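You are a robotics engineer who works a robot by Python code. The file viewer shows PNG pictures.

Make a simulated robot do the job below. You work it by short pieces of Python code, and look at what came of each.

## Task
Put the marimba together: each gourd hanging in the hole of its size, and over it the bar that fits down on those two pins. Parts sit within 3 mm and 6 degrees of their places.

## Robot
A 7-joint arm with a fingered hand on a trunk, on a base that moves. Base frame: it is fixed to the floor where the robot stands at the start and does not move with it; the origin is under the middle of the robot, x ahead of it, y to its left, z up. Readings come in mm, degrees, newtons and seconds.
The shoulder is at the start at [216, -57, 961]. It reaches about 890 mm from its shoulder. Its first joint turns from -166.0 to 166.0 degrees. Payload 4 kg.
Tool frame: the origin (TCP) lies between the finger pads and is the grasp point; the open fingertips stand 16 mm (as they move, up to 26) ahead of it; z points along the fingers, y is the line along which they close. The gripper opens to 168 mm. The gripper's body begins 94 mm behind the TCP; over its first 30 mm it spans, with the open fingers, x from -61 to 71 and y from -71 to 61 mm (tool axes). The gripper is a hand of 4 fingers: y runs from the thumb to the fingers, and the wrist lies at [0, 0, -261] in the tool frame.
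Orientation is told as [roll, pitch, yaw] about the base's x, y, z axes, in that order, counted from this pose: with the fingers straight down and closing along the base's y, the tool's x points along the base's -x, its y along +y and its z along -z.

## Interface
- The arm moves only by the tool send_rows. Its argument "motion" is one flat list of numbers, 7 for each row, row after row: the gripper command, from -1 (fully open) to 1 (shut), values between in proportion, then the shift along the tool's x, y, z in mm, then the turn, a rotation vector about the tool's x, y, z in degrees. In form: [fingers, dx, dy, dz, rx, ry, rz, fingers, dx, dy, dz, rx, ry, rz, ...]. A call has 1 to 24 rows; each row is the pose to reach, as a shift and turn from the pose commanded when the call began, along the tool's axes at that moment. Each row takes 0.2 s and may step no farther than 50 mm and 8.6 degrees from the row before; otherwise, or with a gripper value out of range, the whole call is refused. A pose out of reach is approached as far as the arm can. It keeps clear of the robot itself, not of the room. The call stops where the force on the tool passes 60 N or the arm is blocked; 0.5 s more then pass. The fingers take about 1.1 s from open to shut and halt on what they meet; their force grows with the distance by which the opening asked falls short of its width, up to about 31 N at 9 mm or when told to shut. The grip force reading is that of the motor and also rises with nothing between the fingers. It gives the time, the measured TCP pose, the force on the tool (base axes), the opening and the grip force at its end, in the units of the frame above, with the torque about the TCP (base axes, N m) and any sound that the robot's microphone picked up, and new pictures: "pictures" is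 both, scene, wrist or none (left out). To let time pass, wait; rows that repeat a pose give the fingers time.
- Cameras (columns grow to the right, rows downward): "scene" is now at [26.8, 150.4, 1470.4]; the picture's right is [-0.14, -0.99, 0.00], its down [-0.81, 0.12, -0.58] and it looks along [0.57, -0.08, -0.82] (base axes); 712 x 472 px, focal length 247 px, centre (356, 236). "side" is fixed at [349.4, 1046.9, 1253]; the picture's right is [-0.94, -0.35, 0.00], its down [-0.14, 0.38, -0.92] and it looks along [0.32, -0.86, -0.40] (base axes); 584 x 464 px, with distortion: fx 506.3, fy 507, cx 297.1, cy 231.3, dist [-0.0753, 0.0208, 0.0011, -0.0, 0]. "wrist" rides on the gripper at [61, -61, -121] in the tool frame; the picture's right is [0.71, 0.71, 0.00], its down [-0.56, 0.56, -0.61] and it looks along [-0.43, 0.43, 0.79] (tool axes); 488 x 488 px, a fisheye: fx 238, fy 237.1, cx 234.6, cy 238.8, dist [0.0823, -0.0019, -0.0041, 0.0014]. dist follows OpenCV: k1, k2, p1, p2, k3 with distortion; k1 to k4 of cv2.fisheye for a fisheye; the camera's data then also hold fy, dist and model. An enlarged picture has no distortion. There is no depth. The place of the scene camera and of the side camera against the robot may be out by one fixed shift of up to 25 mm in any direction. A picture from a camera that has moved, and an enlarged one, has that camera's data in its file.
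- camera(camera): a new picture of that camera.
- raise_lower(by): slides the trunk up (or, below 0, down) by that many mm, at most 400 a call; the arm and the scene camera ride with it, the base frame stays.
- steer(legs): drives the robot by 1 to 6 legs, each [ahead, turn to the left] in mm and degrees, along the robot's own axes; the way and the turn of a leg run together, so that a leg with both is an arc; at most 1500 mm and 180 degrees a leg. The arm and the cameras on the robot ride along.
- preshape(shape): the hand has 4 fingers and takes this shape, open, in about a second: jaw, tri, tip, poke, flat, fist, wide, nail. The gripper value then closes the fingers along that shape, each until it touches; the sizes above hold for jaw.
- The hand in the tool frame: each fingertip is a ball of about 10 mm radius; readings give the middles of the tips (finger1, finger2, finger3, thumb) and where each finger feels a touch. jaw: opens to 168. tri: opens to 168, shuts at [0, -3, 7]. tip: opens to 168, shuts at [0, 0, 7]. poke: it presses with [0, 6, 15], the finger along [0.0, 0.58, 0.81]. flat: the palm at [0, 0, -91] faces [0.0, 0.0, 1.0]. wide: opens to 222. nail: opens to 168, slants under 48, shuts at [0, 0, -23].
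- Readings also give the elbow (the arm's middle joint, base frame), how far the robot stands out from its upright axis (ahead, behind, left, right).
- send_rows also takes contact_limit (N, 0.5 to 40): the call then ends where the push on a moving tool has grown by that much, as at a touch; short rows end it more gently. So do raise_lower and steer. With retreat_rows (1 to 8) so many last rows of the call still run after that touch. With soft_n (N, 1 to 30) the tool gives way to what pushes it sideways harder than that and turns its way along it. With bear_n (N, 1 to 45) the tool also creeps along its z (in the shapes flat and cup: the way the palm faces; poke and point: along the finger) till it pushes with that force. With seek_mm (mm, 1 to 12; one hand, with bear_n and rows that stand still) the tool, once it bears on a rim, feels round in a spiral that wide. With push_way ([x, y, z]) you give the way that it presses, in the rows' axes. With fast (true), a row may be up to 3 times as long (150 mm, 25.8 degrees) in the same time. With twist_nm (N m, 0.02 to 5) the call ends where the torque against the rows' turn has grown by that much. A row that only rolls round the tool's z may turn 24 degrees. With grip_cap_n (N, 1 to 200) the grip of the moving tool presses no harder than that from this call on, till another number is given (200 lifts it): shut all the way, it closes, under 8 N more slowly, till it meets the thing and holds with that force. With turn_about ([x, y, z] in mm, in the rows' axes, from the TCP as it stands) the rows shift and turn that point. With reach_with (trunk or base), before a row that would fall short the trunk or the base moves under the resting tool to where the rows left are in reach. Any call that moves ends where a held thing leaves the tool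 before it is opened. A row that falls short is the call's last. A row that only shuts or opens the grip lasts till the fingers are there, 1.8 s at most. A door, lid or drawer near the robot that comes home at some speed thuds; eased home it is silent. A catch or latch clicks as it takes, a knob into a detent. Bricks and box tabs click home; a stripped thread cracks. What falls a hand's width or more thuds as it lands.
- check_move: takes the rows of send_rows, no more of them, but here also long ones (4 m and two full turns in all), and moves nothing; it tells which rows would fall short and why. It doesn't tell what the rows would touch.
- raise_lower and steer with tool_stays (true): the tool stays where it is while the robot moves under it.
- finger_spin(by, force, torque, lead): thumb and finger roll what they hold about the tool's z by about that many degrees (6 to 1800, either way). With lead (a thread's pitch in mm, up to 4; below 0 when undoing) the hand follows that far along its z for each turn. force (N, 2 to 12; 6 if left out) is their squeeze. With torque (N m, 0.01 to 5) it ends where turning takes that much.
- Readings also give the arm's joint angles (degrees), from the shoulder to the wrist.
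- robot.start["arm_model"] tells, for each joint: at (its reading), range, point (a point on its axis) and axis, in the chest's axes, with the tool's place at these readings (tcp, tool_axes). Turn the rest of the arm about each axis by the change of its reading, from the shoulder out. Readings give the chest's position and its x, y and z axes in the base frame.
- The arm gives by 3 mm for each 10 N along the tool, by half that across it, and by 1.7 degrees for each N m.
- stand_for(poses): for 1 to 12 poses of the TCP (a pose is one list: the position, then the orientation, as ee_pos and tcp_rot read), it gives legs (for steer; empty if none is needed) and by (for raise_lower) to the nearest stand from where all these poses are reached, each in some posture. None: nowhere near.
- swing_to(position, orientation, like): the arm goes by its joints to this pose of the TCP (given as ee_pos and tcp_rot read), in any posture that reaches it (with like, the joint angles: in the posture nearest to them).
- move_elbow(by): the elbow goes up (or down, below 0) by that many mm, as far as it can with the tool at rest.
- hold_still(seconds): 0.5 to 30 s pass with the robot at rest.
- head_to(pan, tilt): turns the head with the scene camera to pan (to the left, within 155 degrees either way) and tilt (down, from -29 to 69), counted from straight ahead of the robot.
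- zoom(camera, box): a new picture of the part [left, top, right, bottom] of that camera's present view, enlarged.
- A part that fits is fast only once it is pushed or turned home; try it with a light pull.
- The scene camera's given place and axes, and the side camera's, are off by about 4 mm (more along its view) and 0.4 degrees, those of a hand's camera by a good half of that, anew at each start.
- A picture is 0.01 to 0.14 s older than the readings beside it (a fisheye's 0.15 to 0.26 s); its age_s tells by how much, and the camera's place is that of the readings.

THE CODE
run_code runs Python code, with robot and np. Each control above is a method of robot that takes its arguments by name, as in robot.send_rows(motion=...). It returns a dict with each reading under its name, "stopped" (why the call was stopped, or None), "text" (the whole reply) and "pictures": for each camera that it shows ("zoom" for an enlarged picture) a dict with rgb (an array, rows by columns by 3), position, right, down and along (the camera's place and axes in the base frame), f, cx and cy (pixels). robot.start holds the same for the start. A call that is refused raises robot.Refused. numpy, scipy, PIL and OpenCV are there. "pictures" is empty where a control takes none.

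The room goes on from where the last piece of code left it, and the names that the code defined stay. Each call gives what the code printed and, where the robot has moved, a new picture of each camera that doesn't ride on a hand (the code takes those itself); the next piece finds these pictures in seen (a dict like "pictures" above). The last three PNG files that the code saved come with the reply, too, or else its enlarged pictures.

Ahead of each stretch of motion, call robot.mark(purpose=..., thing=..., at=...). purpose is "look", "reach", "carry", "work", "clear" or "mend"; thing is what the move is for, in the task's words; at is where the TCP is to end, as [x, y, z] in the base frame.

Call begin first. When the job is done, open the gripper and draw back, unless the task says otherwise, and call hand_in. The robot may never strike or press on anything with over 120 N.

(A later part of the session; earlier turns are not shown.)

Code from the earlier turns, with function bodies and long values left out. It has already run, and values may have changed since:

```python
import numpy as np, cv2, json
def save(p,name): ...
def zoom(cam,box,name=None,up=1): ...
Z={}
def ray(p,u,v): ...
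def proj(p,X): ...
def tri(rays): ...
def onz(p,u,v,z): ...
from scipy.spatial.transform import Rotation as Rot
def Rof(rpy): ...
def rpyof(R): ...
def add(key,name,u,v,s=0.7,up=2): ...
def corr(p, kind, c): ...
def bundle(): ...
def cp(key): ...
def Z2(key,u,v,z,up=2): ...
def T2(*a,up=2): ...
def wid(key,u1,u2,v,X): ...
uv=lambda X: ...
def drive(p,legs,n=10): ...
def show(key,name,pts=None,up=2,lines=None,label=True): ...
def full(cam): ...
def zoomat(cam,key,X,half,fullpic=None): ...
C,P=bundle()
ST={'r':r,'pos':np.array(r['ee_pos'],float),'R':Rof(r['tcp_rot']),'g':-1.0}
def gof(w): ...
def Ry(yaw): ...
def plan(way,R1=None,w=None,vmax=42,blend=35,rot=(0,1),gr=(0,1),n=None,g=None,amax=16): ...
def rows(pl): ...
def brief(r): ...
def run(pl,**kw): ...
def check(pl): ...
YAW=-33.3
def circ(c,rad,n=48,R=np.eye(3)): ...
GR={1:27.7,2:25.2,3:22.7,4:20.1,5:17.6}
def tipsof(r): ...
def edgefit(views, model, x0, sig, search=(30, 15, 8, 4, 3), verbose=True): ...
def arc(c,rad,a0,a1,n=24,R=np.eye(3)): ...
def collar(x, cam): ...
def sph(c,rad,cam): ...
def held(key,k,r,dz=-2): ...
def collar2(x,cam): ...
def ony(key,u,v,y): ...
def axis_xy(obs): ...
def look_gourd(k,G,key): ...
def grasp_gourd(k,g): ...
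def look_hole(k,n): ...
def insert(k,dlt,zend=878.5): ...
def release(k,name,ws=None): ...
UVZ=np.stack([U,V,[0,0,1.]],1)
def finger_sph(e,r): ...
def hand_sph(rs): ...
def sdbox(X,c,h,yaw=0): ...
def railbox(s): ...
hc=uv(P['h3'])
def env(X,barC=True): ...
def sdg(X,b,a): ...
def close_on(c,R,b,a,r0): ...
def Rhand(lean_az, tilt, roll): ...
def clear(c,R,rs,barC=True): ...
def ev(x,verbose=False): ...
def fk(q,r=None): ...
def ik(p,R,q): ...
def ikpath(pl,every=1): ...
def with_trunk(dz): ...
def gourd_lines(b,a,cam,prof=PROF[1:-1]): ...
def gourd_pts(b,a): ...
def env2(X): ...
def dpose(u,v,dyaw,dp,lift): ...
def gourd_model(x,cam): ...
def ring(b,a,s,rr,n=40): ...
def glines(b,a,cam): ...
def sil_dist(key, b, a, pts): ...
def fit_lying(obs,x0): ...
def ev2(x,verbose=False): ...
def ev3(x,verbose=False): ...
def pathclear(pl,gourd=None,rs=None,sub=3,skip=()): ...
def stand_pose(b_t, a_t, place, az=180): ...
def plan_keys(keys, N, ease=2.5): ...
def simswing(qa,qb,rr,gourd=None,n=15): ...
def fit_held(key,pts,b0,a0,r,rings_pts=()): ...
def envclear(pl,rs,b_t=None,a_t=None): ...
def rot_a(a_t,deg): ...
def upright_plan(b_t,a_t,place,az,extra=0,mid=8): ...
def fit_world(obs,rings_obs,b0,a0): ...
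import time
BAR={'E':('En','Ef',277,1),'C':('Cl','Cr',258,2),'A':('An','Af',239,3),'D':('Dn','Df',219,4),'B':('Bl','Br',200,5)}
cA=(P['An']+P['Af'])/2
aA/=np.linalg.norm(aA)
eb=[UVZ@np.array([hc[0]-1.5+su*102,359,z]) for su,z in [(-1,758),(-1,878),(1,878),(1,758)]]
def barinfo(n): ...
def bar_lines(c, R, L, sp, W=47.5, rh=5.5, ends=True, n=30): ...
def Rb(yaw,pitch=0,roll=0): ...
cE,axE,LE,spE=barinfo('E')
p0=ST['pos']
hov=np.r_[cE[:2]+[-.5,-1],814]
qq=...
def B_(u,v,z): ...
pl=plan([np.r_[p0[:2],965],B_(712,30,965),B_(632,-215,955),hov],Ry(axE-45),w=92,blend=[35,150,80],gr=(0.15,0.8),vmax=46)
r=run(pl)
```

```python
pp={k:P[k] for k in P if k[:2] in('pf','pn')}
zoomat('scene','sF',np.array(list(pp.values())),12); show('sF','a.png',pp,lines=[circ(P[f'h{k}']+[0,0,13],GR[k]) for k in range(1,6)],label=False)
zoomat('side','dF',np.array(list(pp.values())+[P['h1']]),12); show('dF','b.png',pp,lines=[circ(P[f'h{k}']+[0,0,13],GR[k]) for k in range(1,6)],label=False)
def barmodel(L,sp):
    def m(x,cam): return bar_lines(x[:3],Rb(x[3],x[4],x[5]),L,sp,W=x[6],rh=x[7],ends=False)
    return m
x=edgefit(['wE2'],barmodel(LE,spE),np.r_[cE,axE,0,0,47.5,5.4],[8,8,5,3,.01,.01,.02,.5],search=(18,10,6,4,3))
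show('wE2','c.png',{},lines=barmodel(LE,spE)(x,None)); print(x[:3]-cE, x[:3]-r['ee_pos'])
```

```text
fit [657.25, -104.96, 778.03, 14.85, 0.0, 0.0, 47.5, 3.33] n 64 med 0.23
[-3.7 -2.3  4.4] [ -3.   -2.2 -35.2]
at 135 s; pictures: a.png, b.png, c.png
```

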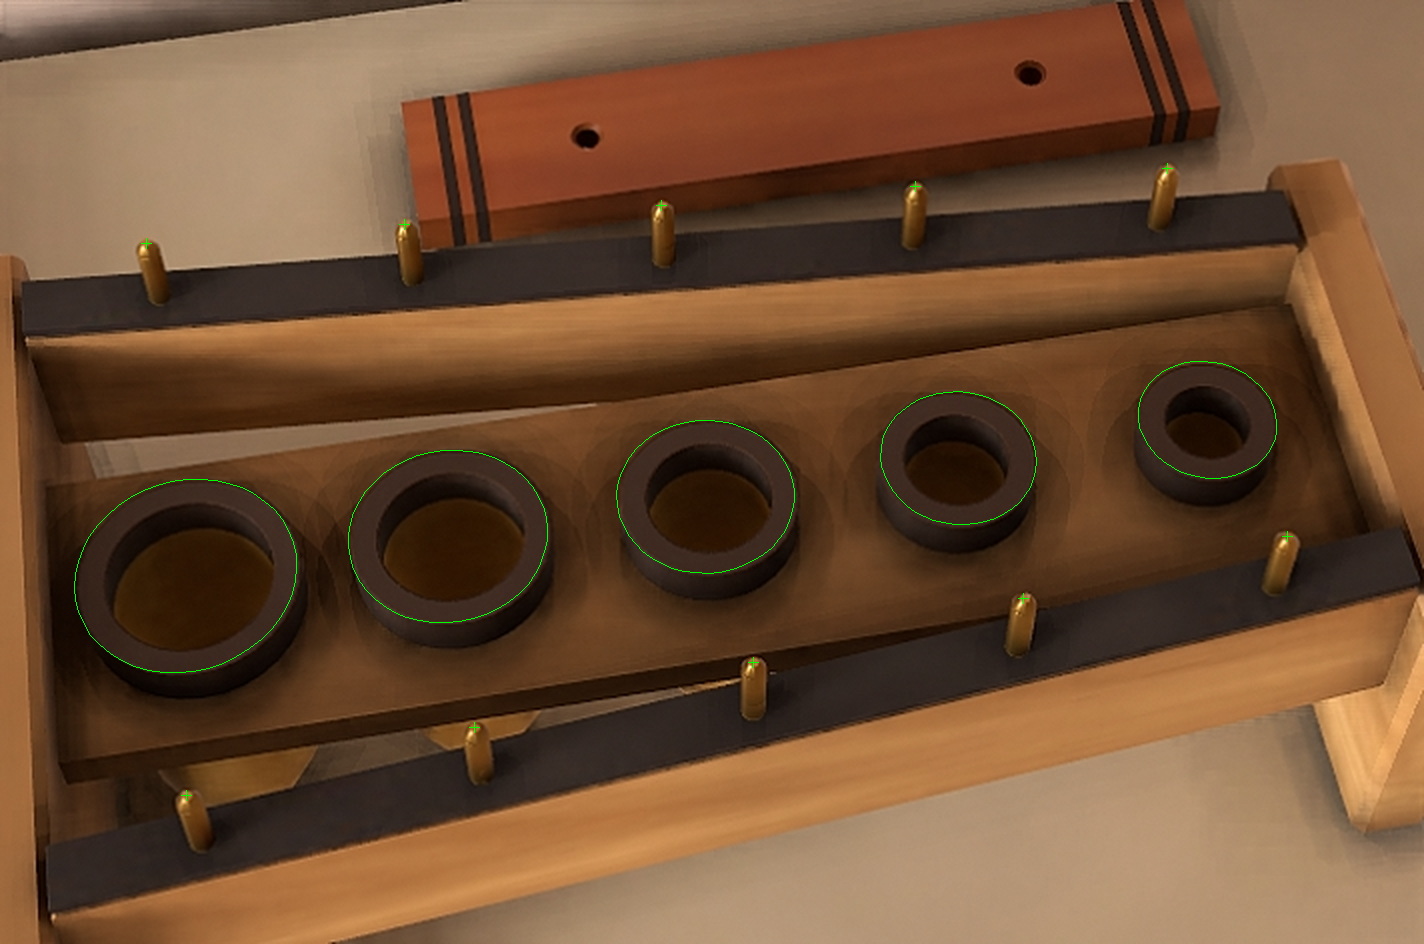

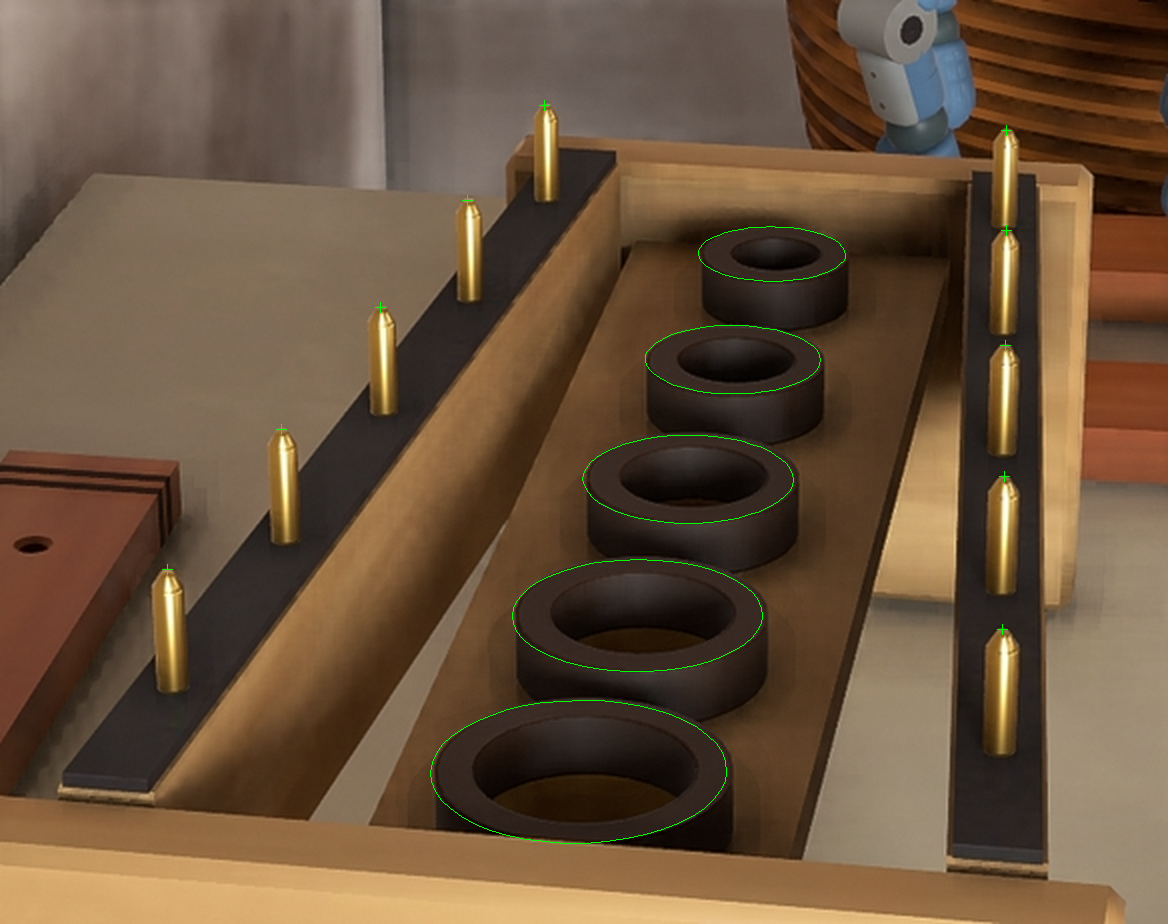

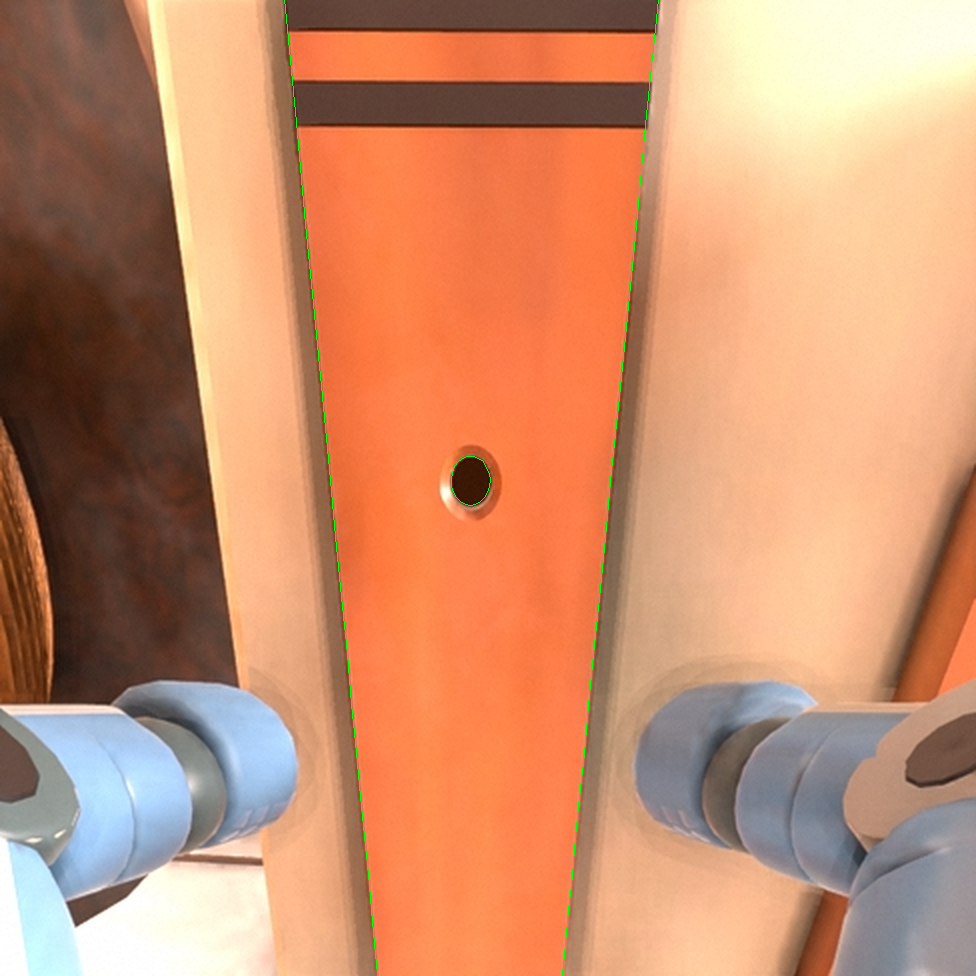

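```python
tg=np.r_[ST['pos'][:2]+[-0.5,0.3],777.0]
r=run(plan([tg],vmax=12,amax=8),contact_limit=3)
r=run([(ST['pos'].copy(),ST['R'],1.0)],grip_cap_n=15)
time.sleep(0.3)
Z['wE']=full('wrist'); show('wE','a.png',{},lines=bar_lines(cE,Rb(axE),LE,spE))
zoomat('wrist','wE3',np.array([cE+[40,40,0],cE+[-40,-40,0],cE+[40,-40,0],cE+[-40,40,0]]),25); show('wE3','b.png',{})
```

```text
{'stopped': "stopped in row 5: the force on the tool changed by as much as was asked; the commanded pose now lies on the row's line, as far along as the tool got", 'time_s': 136.9, 'ee_pos': [660.5, -103.2, 776.3], 'tcp_rot': [0.2, -0.1, -30.1], 'wrist_force': [0.1, -0.2, 0.0], 'ft_torque': [0.0, 0.01, 0.02], 'width': 91.4, 'gripper_force': 0.0, 'fingertips': [[54.6, -0.1, 6.3], [-0.4, 54.5, 6.1], [-55.4, 0.0, 7.4], [-0.2, -54.8, 6.7]], 'joint angles': [48.3, -11.2, 29.8, 137.0, -0.2, 13.1, -87.3], 'trunk travel left (down, up)': [-583.0, 7.0]}
  > touch: [-, -, [-58.8, -2.8, 16.8], [2.2, -59.6, 17.3]]
  > joints allow a turn about the tool's z of: [280.0, -90.0]
  > stopped in row 5: the force on the tool changed by as much as was asked; the commanded pose now lies on the row's line, as far along as the tool got
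off [ 0.5  0.1 -0.7]
{'stopped': None, 'time_s': 137.7, 'ee_pos': [660.5, -103.4, 776.6], 'tcp_rot': [0.1, -0.2, -30.1], 'wrist_force': [0.2, -0.6, 0.7], 'ft_torque': [-0.03, -0.04, -0.01], 'width': 76.1, 'gripper_force': 0.0, 'fingertips': [[48.3, -0.5, 5.8], [0.4, 47.9, 5.9], [-47.8, -0.4, 7.2], [-0.7, -47.2, 7.2]], 'joint angles': [48.3, -11.2, 29.7, 137.0, -0.1, 13.1, -87.3], 'trunk travel left (down, up)': [-583.0, 7.0]}
  > mean force: [0.02, -0.38, 1.0]
  > touch: [-, -, [-51.6, -2.1, 18.8], [2.4, -49.7, 17.3]]
  > joints allow a turn about the tool's z of: [280.0, -90.0]
off [ 0.  -0.2  0.3]
at 138 s; pictures: scene, side, a.png, b.png
```

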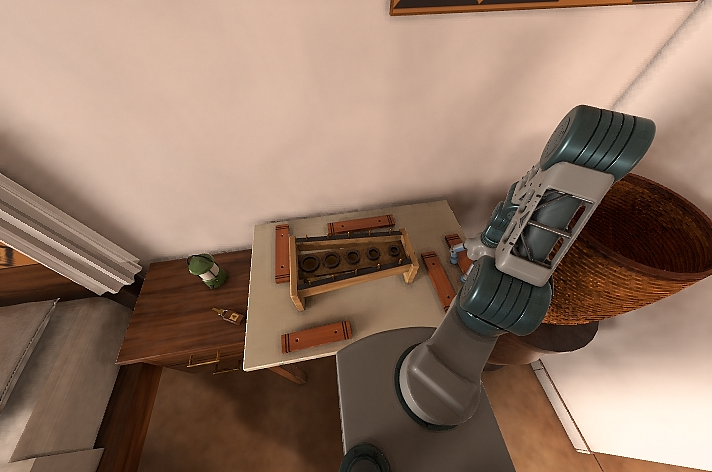

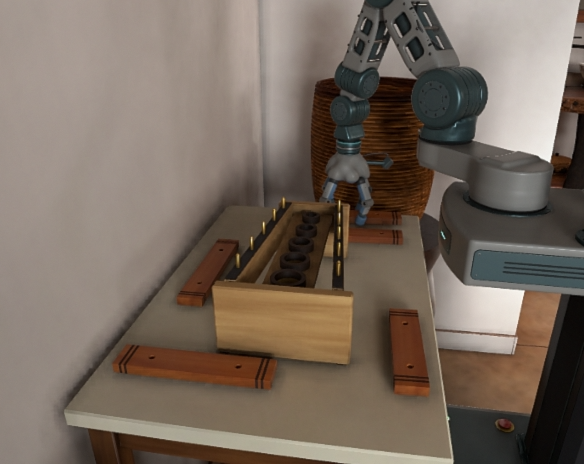

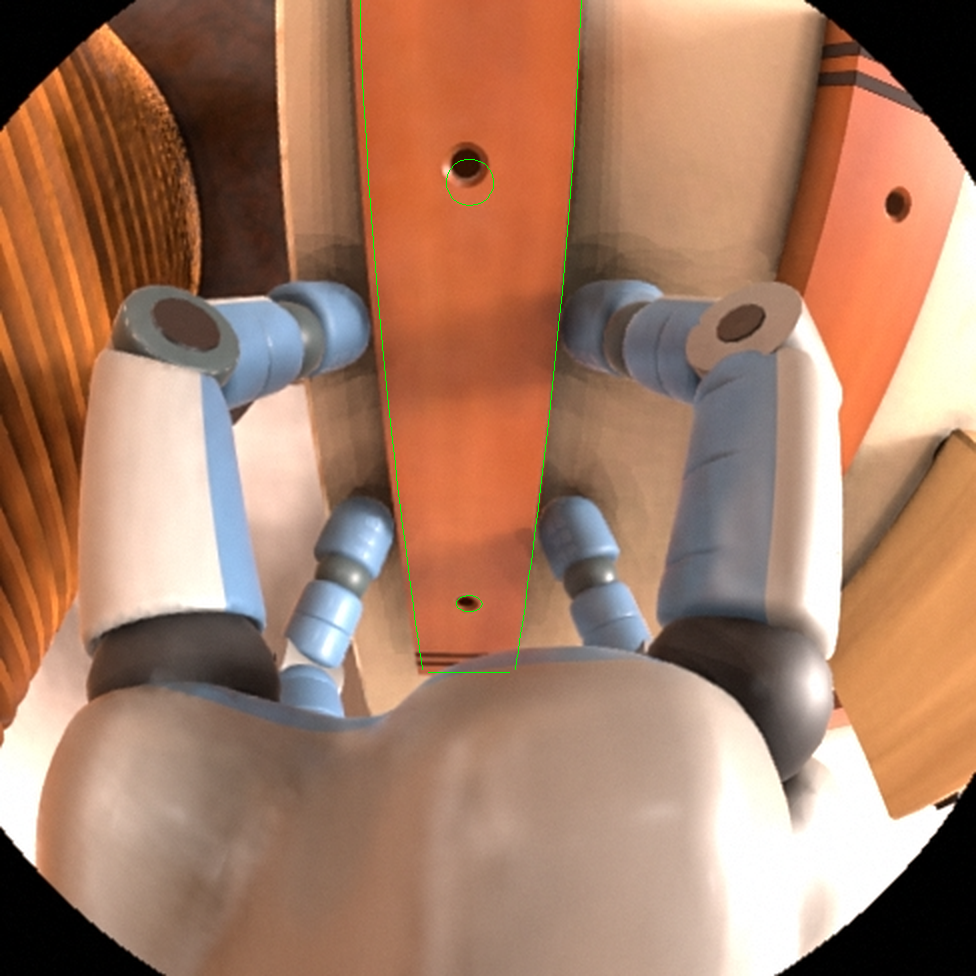

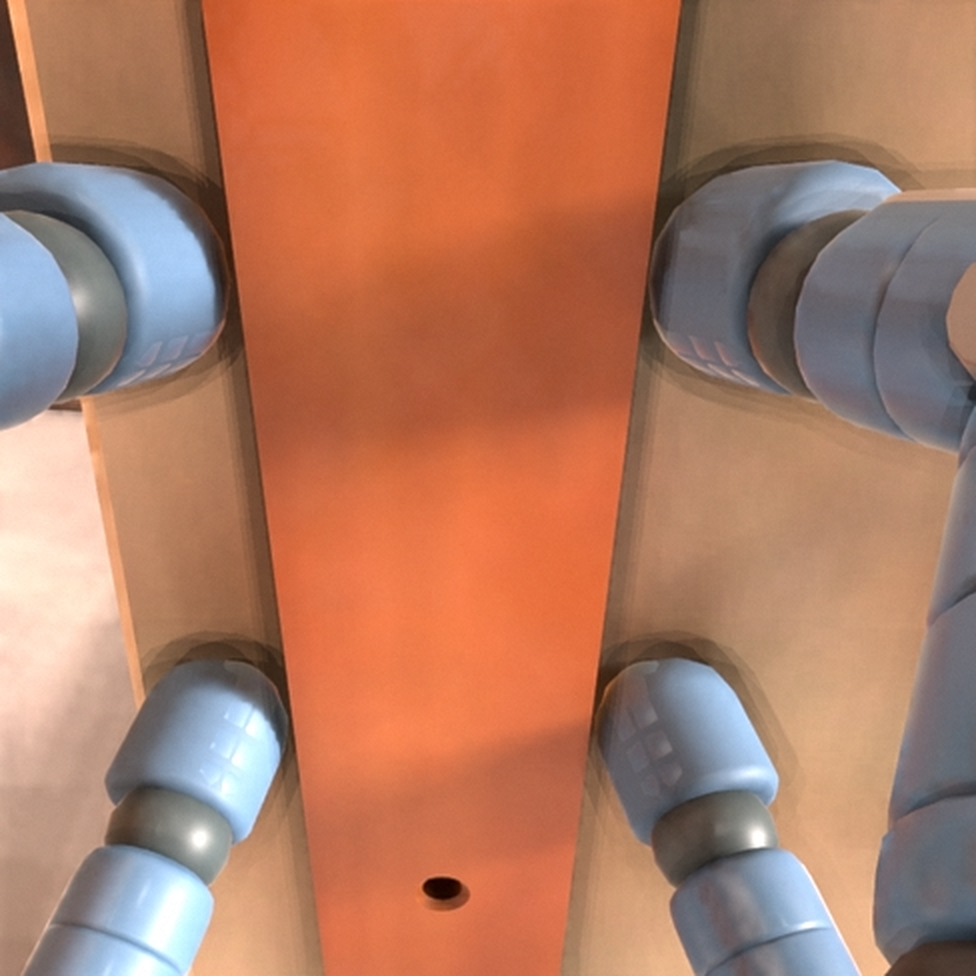

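```python
r=run([(ST['pos']+[0,0,0.9],ST['R'],1.0),(ST['pos']+[0,0,0.9],ST['R'],1.0)],grip_cap_n=15)
time.sleep(0.3)
zoomat('wrist','wE3',np.array([cE+[40,40,0],cE+[-40,-40,0],cE+[40,-40,0],cE+[-40,40,0]]),25); show('wE3','b.png',{})
zoomat('side','dE3',np.array([cE+[60,0,0],cE+[-100,-40,0],cE+[0,0,50]]),5); show('dE3','a.png',{})
```

```text
{'stopped': None, 'time_s': 138.6, 'ee_pos': [659.2, -102.9, 777.1], 'tcp_rot': [0.2, -0.1, -30.1], 'wrist_force': [-0.7, 0.3, 0.5], 'ft_torque': [-0.03, -0.03, 0.02], 'width': 69.0, 'gripper_force': 14.8, 'fingertips': [[43.8, 0.2, 5.6], [0.0, 43.0, 5.6], [-42.2, -0.3, 7.3], [-0.3, -43.2, 5.5]], 'joint angles': [48.4, -11.2, 29.7, 137.1, -0.2, 13.1, -87.4], 'trunk travel left (down, up)': [-583.0, 7.0]}
  > touch: [[38.2, -5.1, 5.8], [-5.5, 38.9, 6.4], [-39.8, 3.9, 6.4], [4.8, -37.1, 6.4]]
  > joints allow a turn about the tool's z of: [280.0, -90.0]
off [-1.3  0.3 -0.1]
at 139 s; pictures: scene, side, b.png, a.png
```

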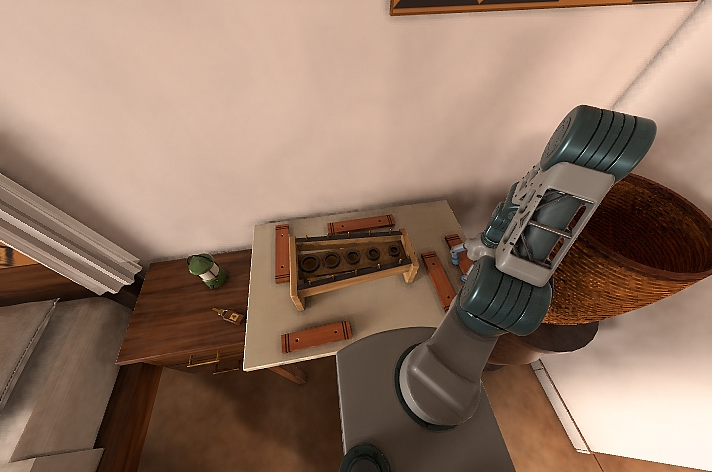

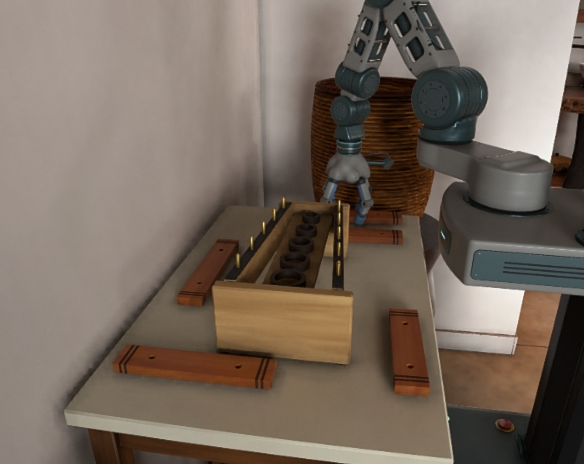

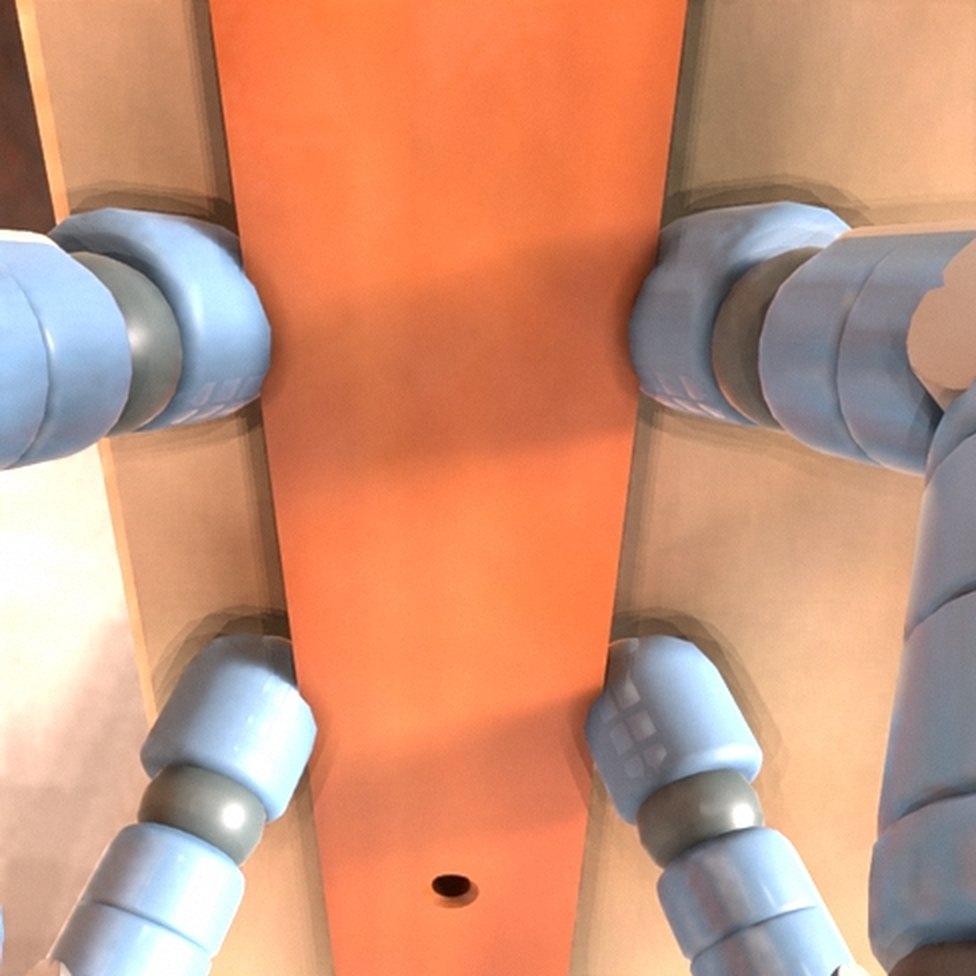

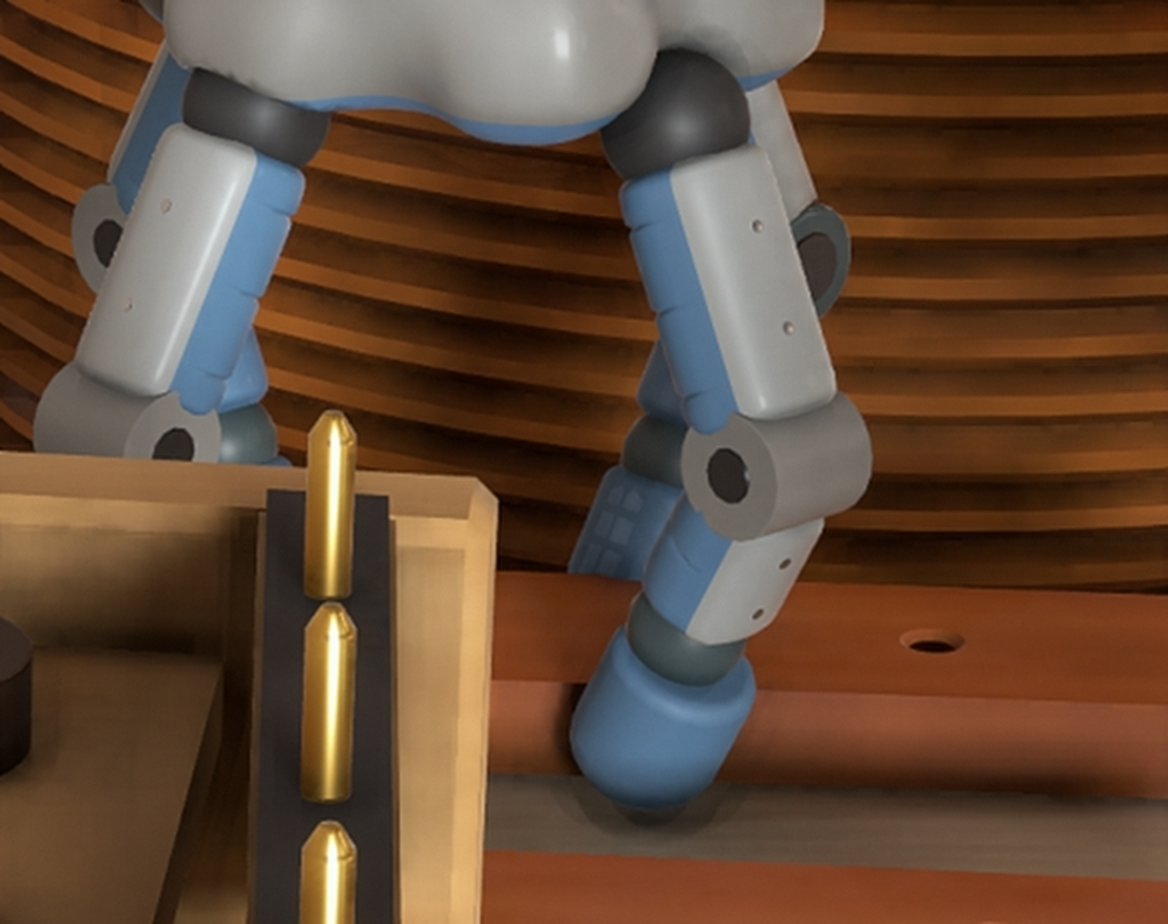

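```python
def wristbar(key,L,sp,off=0,verbose=True,x0=None):
    # bar pose in the tool frame from two wrist zooms
    r=ST['r']; p=np.array(r['ee_pos']); R=Rof(r['tcp_rot'])
    ax=R@np.array([-1,1,0])/2**.5
    c=p-off*ax+R@[0,0,-1.]-3.5*ax
    f=full('wrist')
    zoomat('wrist',key+'n',np.array([c-ax*(sp/2+15),c-ax*20]),55,f)
    zoomat('wrist',key+'f',np.array([c+ax*(sp/2+20),c+ax*20]),35,f)
    yaw=np.degrees(np.arctan2(ax[1],ax[0]))
    m=lambda x,cam: bar_lines(x[:3],Rb(x[3],x[4],x[5]),L,sp,W=47.5,rh=5.15,ends=False,n=60)
    x=edgefit([key+'n',key+'f'],m,np.r_[c,yaw,0,0],[6,6,4,3,2,1],search=(12,7,5,3,3),verbose=False)
    show(key+'n','a.png',lines=m(x,None)); show(key+'f','b.png',lines=m(x,None))
    d=x[:3]-p; ac=np.cross([0,0,1],ax)
    print('bar in hand: along %.1f across %.1f up %.1f  dyaw %.2f pitch %.2f roll %.2f'%(d@ax,d@ac,d[2],x[3]-yaw,x[4],x[5])); return x
x=wristbar('wE4',LE,spE)
cp1=(P['pn1']+P['pf1'])/2
robot.mark(purpose='carry',thing='longest bar',at=[float(cp1[0]),float(cp1[1]),901.])
r=run(plan([ST['pos']+[0,0,30]],vmax=14,amax=8)); time.sleep(0.3)
x=wristbar('wE5',LE,spE)
zoomat('side','dE3',np.array([cE+[60,0,0],cE+[-140,-40,0],cE+[0,0,50]]),5); show('dE3','c.png',{})
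```

```text
bar in hand: along -4.2 across -0.3 up 0.7  dyaw 0.22 pitch -0.28 roll 3.21
{'stopped': None, 'time_s': 139.7, 'ee_pos': [659.6, -103.3, 808.3], 'tcp_rot': [0.2, -0.1, -30.1], 'wrist_force': [-0.5, 0.9, -1.6], 'ft_torque': [0.0, -0.02, 0.01], 'width': 68.9, 'gripper_force': 15.5, 'fingertips': [[43.8, 0.2, 5.6], [0.0, 43.0, 5.6], [-42.2, -0.3, 7.3], [-0.3, -43.2, 5.5]], 'joint angles': [48.4, -11.2, 22.3, 138.3, -0.2, 19.3, -87.4], 'trunk travel left (down, up)': [-583.0, 7.0]}
  > touch: [[39.6, -4.8, 5.8], [-4.9, 38.6, 5.8], [-39.2, 5.0, 7.7], [4.6, -38.3, 5.2]]
  > joints allow a turn about the tool's z of: [280.0, -90.0]
off [-0.9 -0.1  1.1]
bar in hand: along -2.7 across 0.6 up 1.0  dyaw 0.12 pitch 0.22 roll -0.38
at 140 s; pictures: scene, side, a.png, b.png, c.png
```

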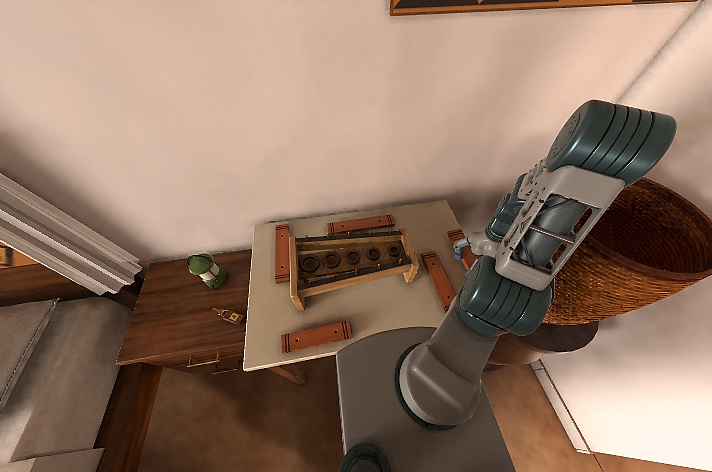

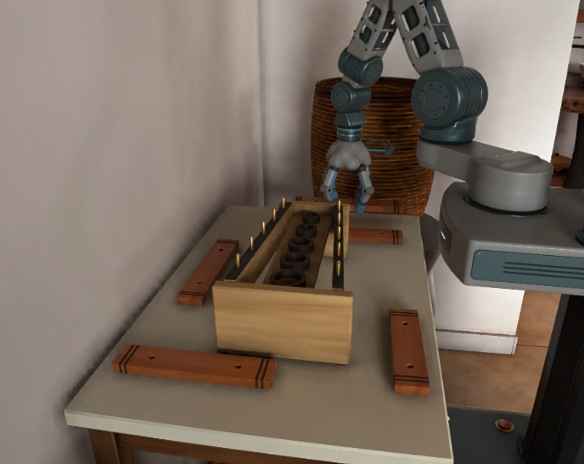

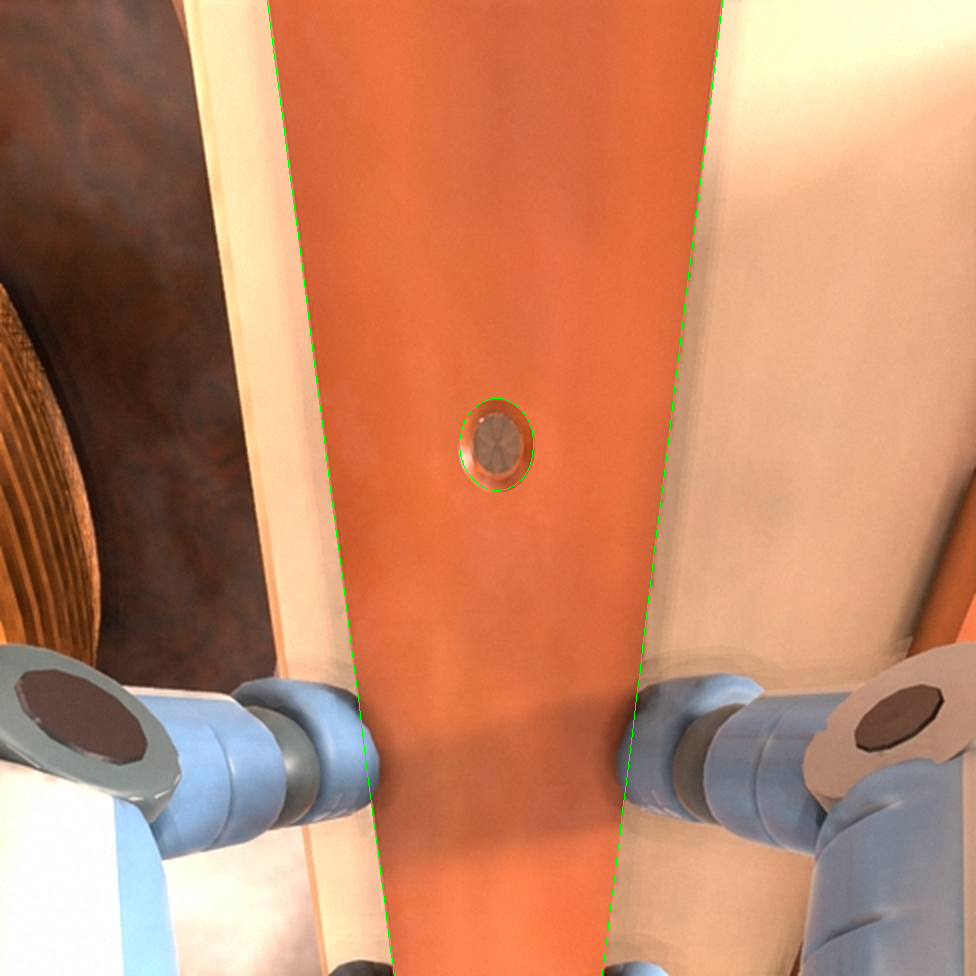

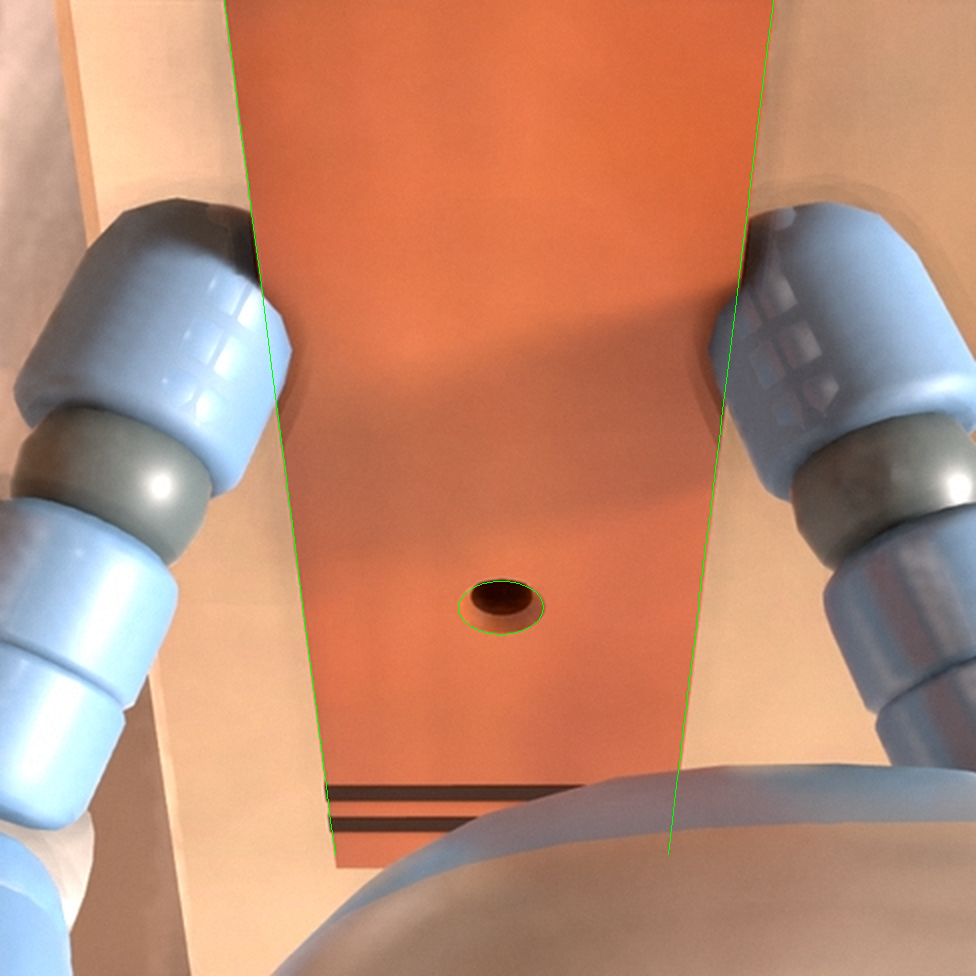

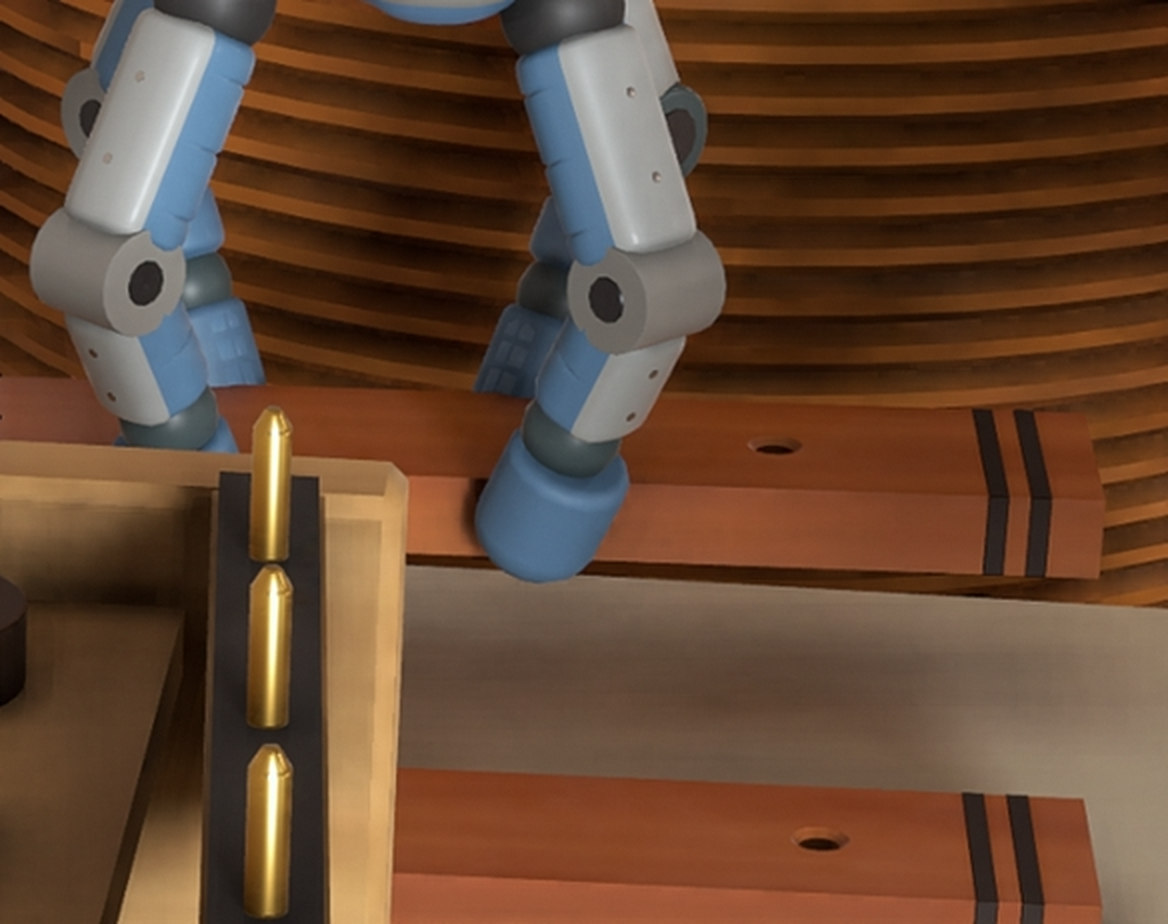

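```python
time.sleep(2.0)
x=wristbar('wE6',LE,spE)
def selfclear(pl,L,off=0):
    qq=ST['r']['joint angles']; out=[]
    for p,R,g in pl:
        qq,e=ik(p,R,qq); J=fk(qq)[2]; ax=R@np.array([-1,1,0])/2**.5; ac=np.cross([0,0,1],ax)
        pts=np.array([p+(s-off)*ax+t*ac+[0,0,dz] for s in np.linspace(-L/2,L/2,15) for t in(-24,24) for dz in (-3,-19.5)])
        dl=np.min(np.linalg.norm(pts[:,:2]-J[1][:2],axis=1))-60
        de={k:round(float(v.min())) for k,v in env2(pts@UVZ).items() if v.min()<25 and k[:3]!='bar'}
        print(np.round(uv(p)),np.round(qq),round(e,1),'link',round(dl),de)
hov=np.array([605.3,427.2,932.])
pl=plan([B_(645,-215,952),B_(718,20,952),np.r_[hov[:2],952],hov],Ry(YAW-0.2),blend=[60,150,18],vmax=38,amax=11)
check(pl); selfclear(pl,LE)
```

```text
bar in hand: along -2.7 across 0.6 up 1.0  dyaw 0.12 pitch 0.21 roll -0.31
22 rows every row is in reach
fingertips at the last pose, as now bent (base frame): [[568.0, 451.0, 927.0], [628.0, 462.0, 927.0], [640.0, 403.0, 926.0], [581.0, 391.0, 927.0]]
[ 628. -229.  813.] [ 48. -11.  21. 138.  -0.  20. -87.] 0.0 link 102 {}
[ 630. -228.  830.] [ 48. -11.  18. 138.  -0.  24. -87.] 0.0 link 101 {}
[ 634. -225.  857.] [ 47. -11.  12. 138.  -0.  30. -86.] 0.0 link 100 {}
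[ 638. -221.  894.] [ 47. -12.   5. 137.  -0.  38. -85.] 0.0 link 99 {}
[ 644. -210.  928.] [ 45. -12.  -1. 135.  -0.  46. -83.] 0.0 link 93 {}
[ 655. -183.  948.] [ 42. -13.  -6. 135.  -0.  50. -78.] 0.0 link 77 {}
[ 666. -148.  952.] [ 37. -14.  -8. 137.  -0.  51. -73.] 0.0 link 59 {}
[ 677. -113.  952.] [ 33. -14. -10. 138.  -0.  51. -67.] 0.0 link 45 {}
[687. -78. 952.] [ 28. -15. -10. 139.  -0.  51. -61.] 0.0 link 36 {}
[695. -42. 952.] [ 23. -16. -11. 140.  -0.  51. -56.] 0.0 link 31 {}
[701.  -6. 952.] [ 18. -16. -12. 140.  -0.  51. -50.] 0.0 link 30 {}
[704.  30. 952.] [ 13. -17. -12. 140.  -0.  51. -44.] 0.0 link 32 {}
[705.  67. 952.] [  8. -18. -12. 140.  -0.  51. -38.] 0.0 link 28 {}
[703. 104. 952.] [  3. -18. -12. 140.  -0.  51. -32.] 0.0 link 29 {}
[700. 140. 952.] [ -2. -19. -11. 140.   0.  51. -27.] 0.0 link 35 {}
[695. 176. 952.] [ -7. -19. -10. 139.   0.  51. -21.] 0.0 link 46 {}
[690. 213. 952.] [-12. -20.  -8. 137.   0.  51. -16.] 0.0 link 61 {}
[685. 249. 952.] [-16. -20.  -6. 135.   0.  51. -11.] 0.0 link 79 {}
[680. 278. 952.] [-20. -20.  -4. 132.   0.  51.  -7.] 0.0 link 96 {}
[677. 298. 948.] [-22. -20.  -2. 131.   0.  51.  -5.] 0.0 link 109 {}
[677. 301. 936.] [-23. -20.   0. 132.   0.  48.  -4.] 0.0 link 110 {'pins': 22}
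[677. 301. 932.] [-23. -20.   1. 132.   0.  47.  -4.] 0.0 link 111 {'pins': 21}
at 140 s; pictures: scene, side, a.png, b.png
```

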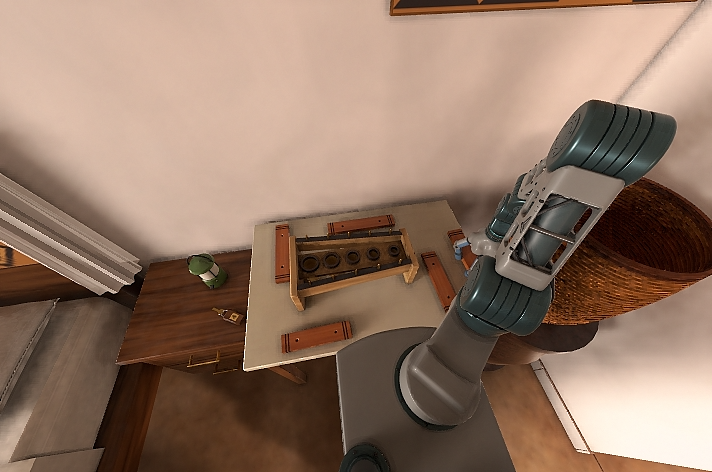

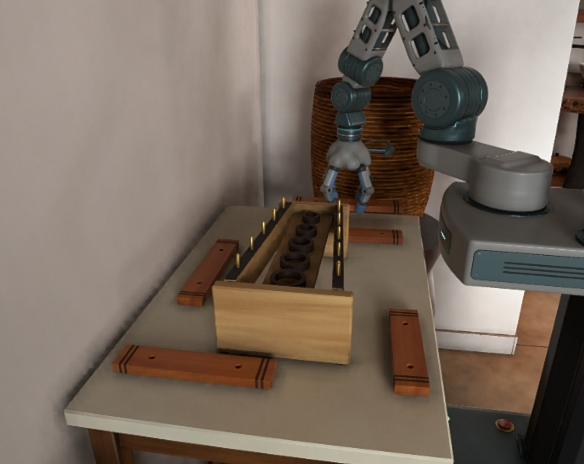

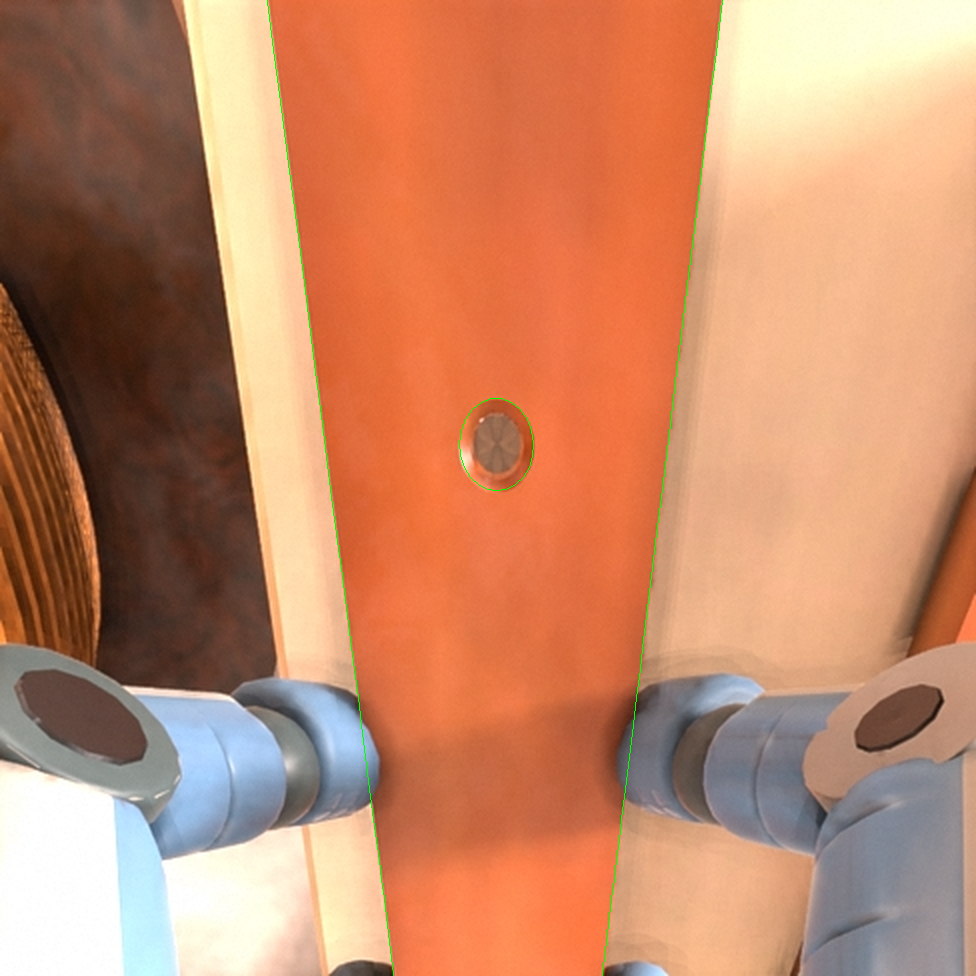

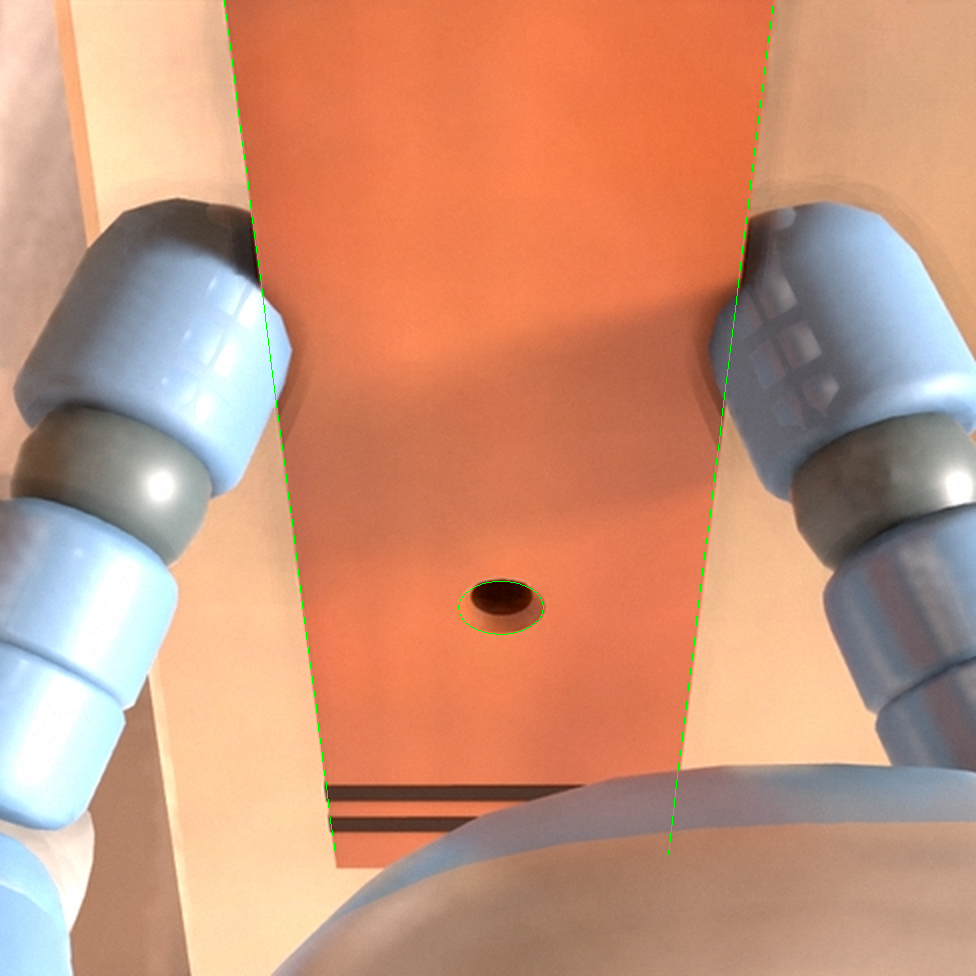

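```python
r=run(pl); time.sleep(0.3)
xw=wristbar('wE7',LE,spE)
def look_bar(k,n,L,sp,key,zt=None):
    a,b=P[f'pn{k}'],P[f'pf{k}']; c=(a+b)/2; yaw=np.degrees(np.arctan2(*(b-a)[[1,0]]))
    zt=zt or ST['r']['ee_pos'][2]-3.3
    ln=bar_lines(np.r_[c[:2],zt],Rb(yaw),L,sp,rh=5.2)
    pts=np.concatenate(ln)
    zoomat('side','d'+key,pts,8); show('d'+key,'c.png',{'n':a,'f':b},lines=ln)
    zoomat('scene','s'+key,pts,6); show('s'+key,'b.png',{'n':a,'f':b},lines=ln)
look_bar(1,'E',LE,spE,'E7')
```

```text
{'stopped': None, 'time_s': 144.5, 'ee_pos': [605.5, 427.7, 932.9], 'tcp_rot': [0.2, 0.0, -33.5], 'wrist_force': [0.5, 0.1, -1.4], 'ft_torque': [0.0, -0.04, 0.0], 'width': 68.9, 'gripper_force': 15.0, 'fingertips': [[43.8, 0.2, 5.6], [0.0, 43.0, 5.6], [-42.2, -0.3, 7.3], [-0.3, -43.2, 5.5]], 'joint angles': [-22.5, -20.1, 0.7, 131.7, -0.1, 47.4, -4.1], 'trunk travel left (down, up)': [-583.0, 7.0]}
  > touch: [[39.4, -5.3, 5.9], [-5.3, 39.3, 6.5], [-37.9, 5.1, 7.2], [5.8, -38.4, 6.1]]
  > joints allow a turn about the tool's z of: [200.0, -180.0]
off [0.2 0.5 0.9]
bar in hand: along -3.8 across -0.9 up 0.7  dyaw -0.00 pitch 0.36 roll 0.07
at 144 s; pictures: scene, side, a.png, c.png, b.png
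```

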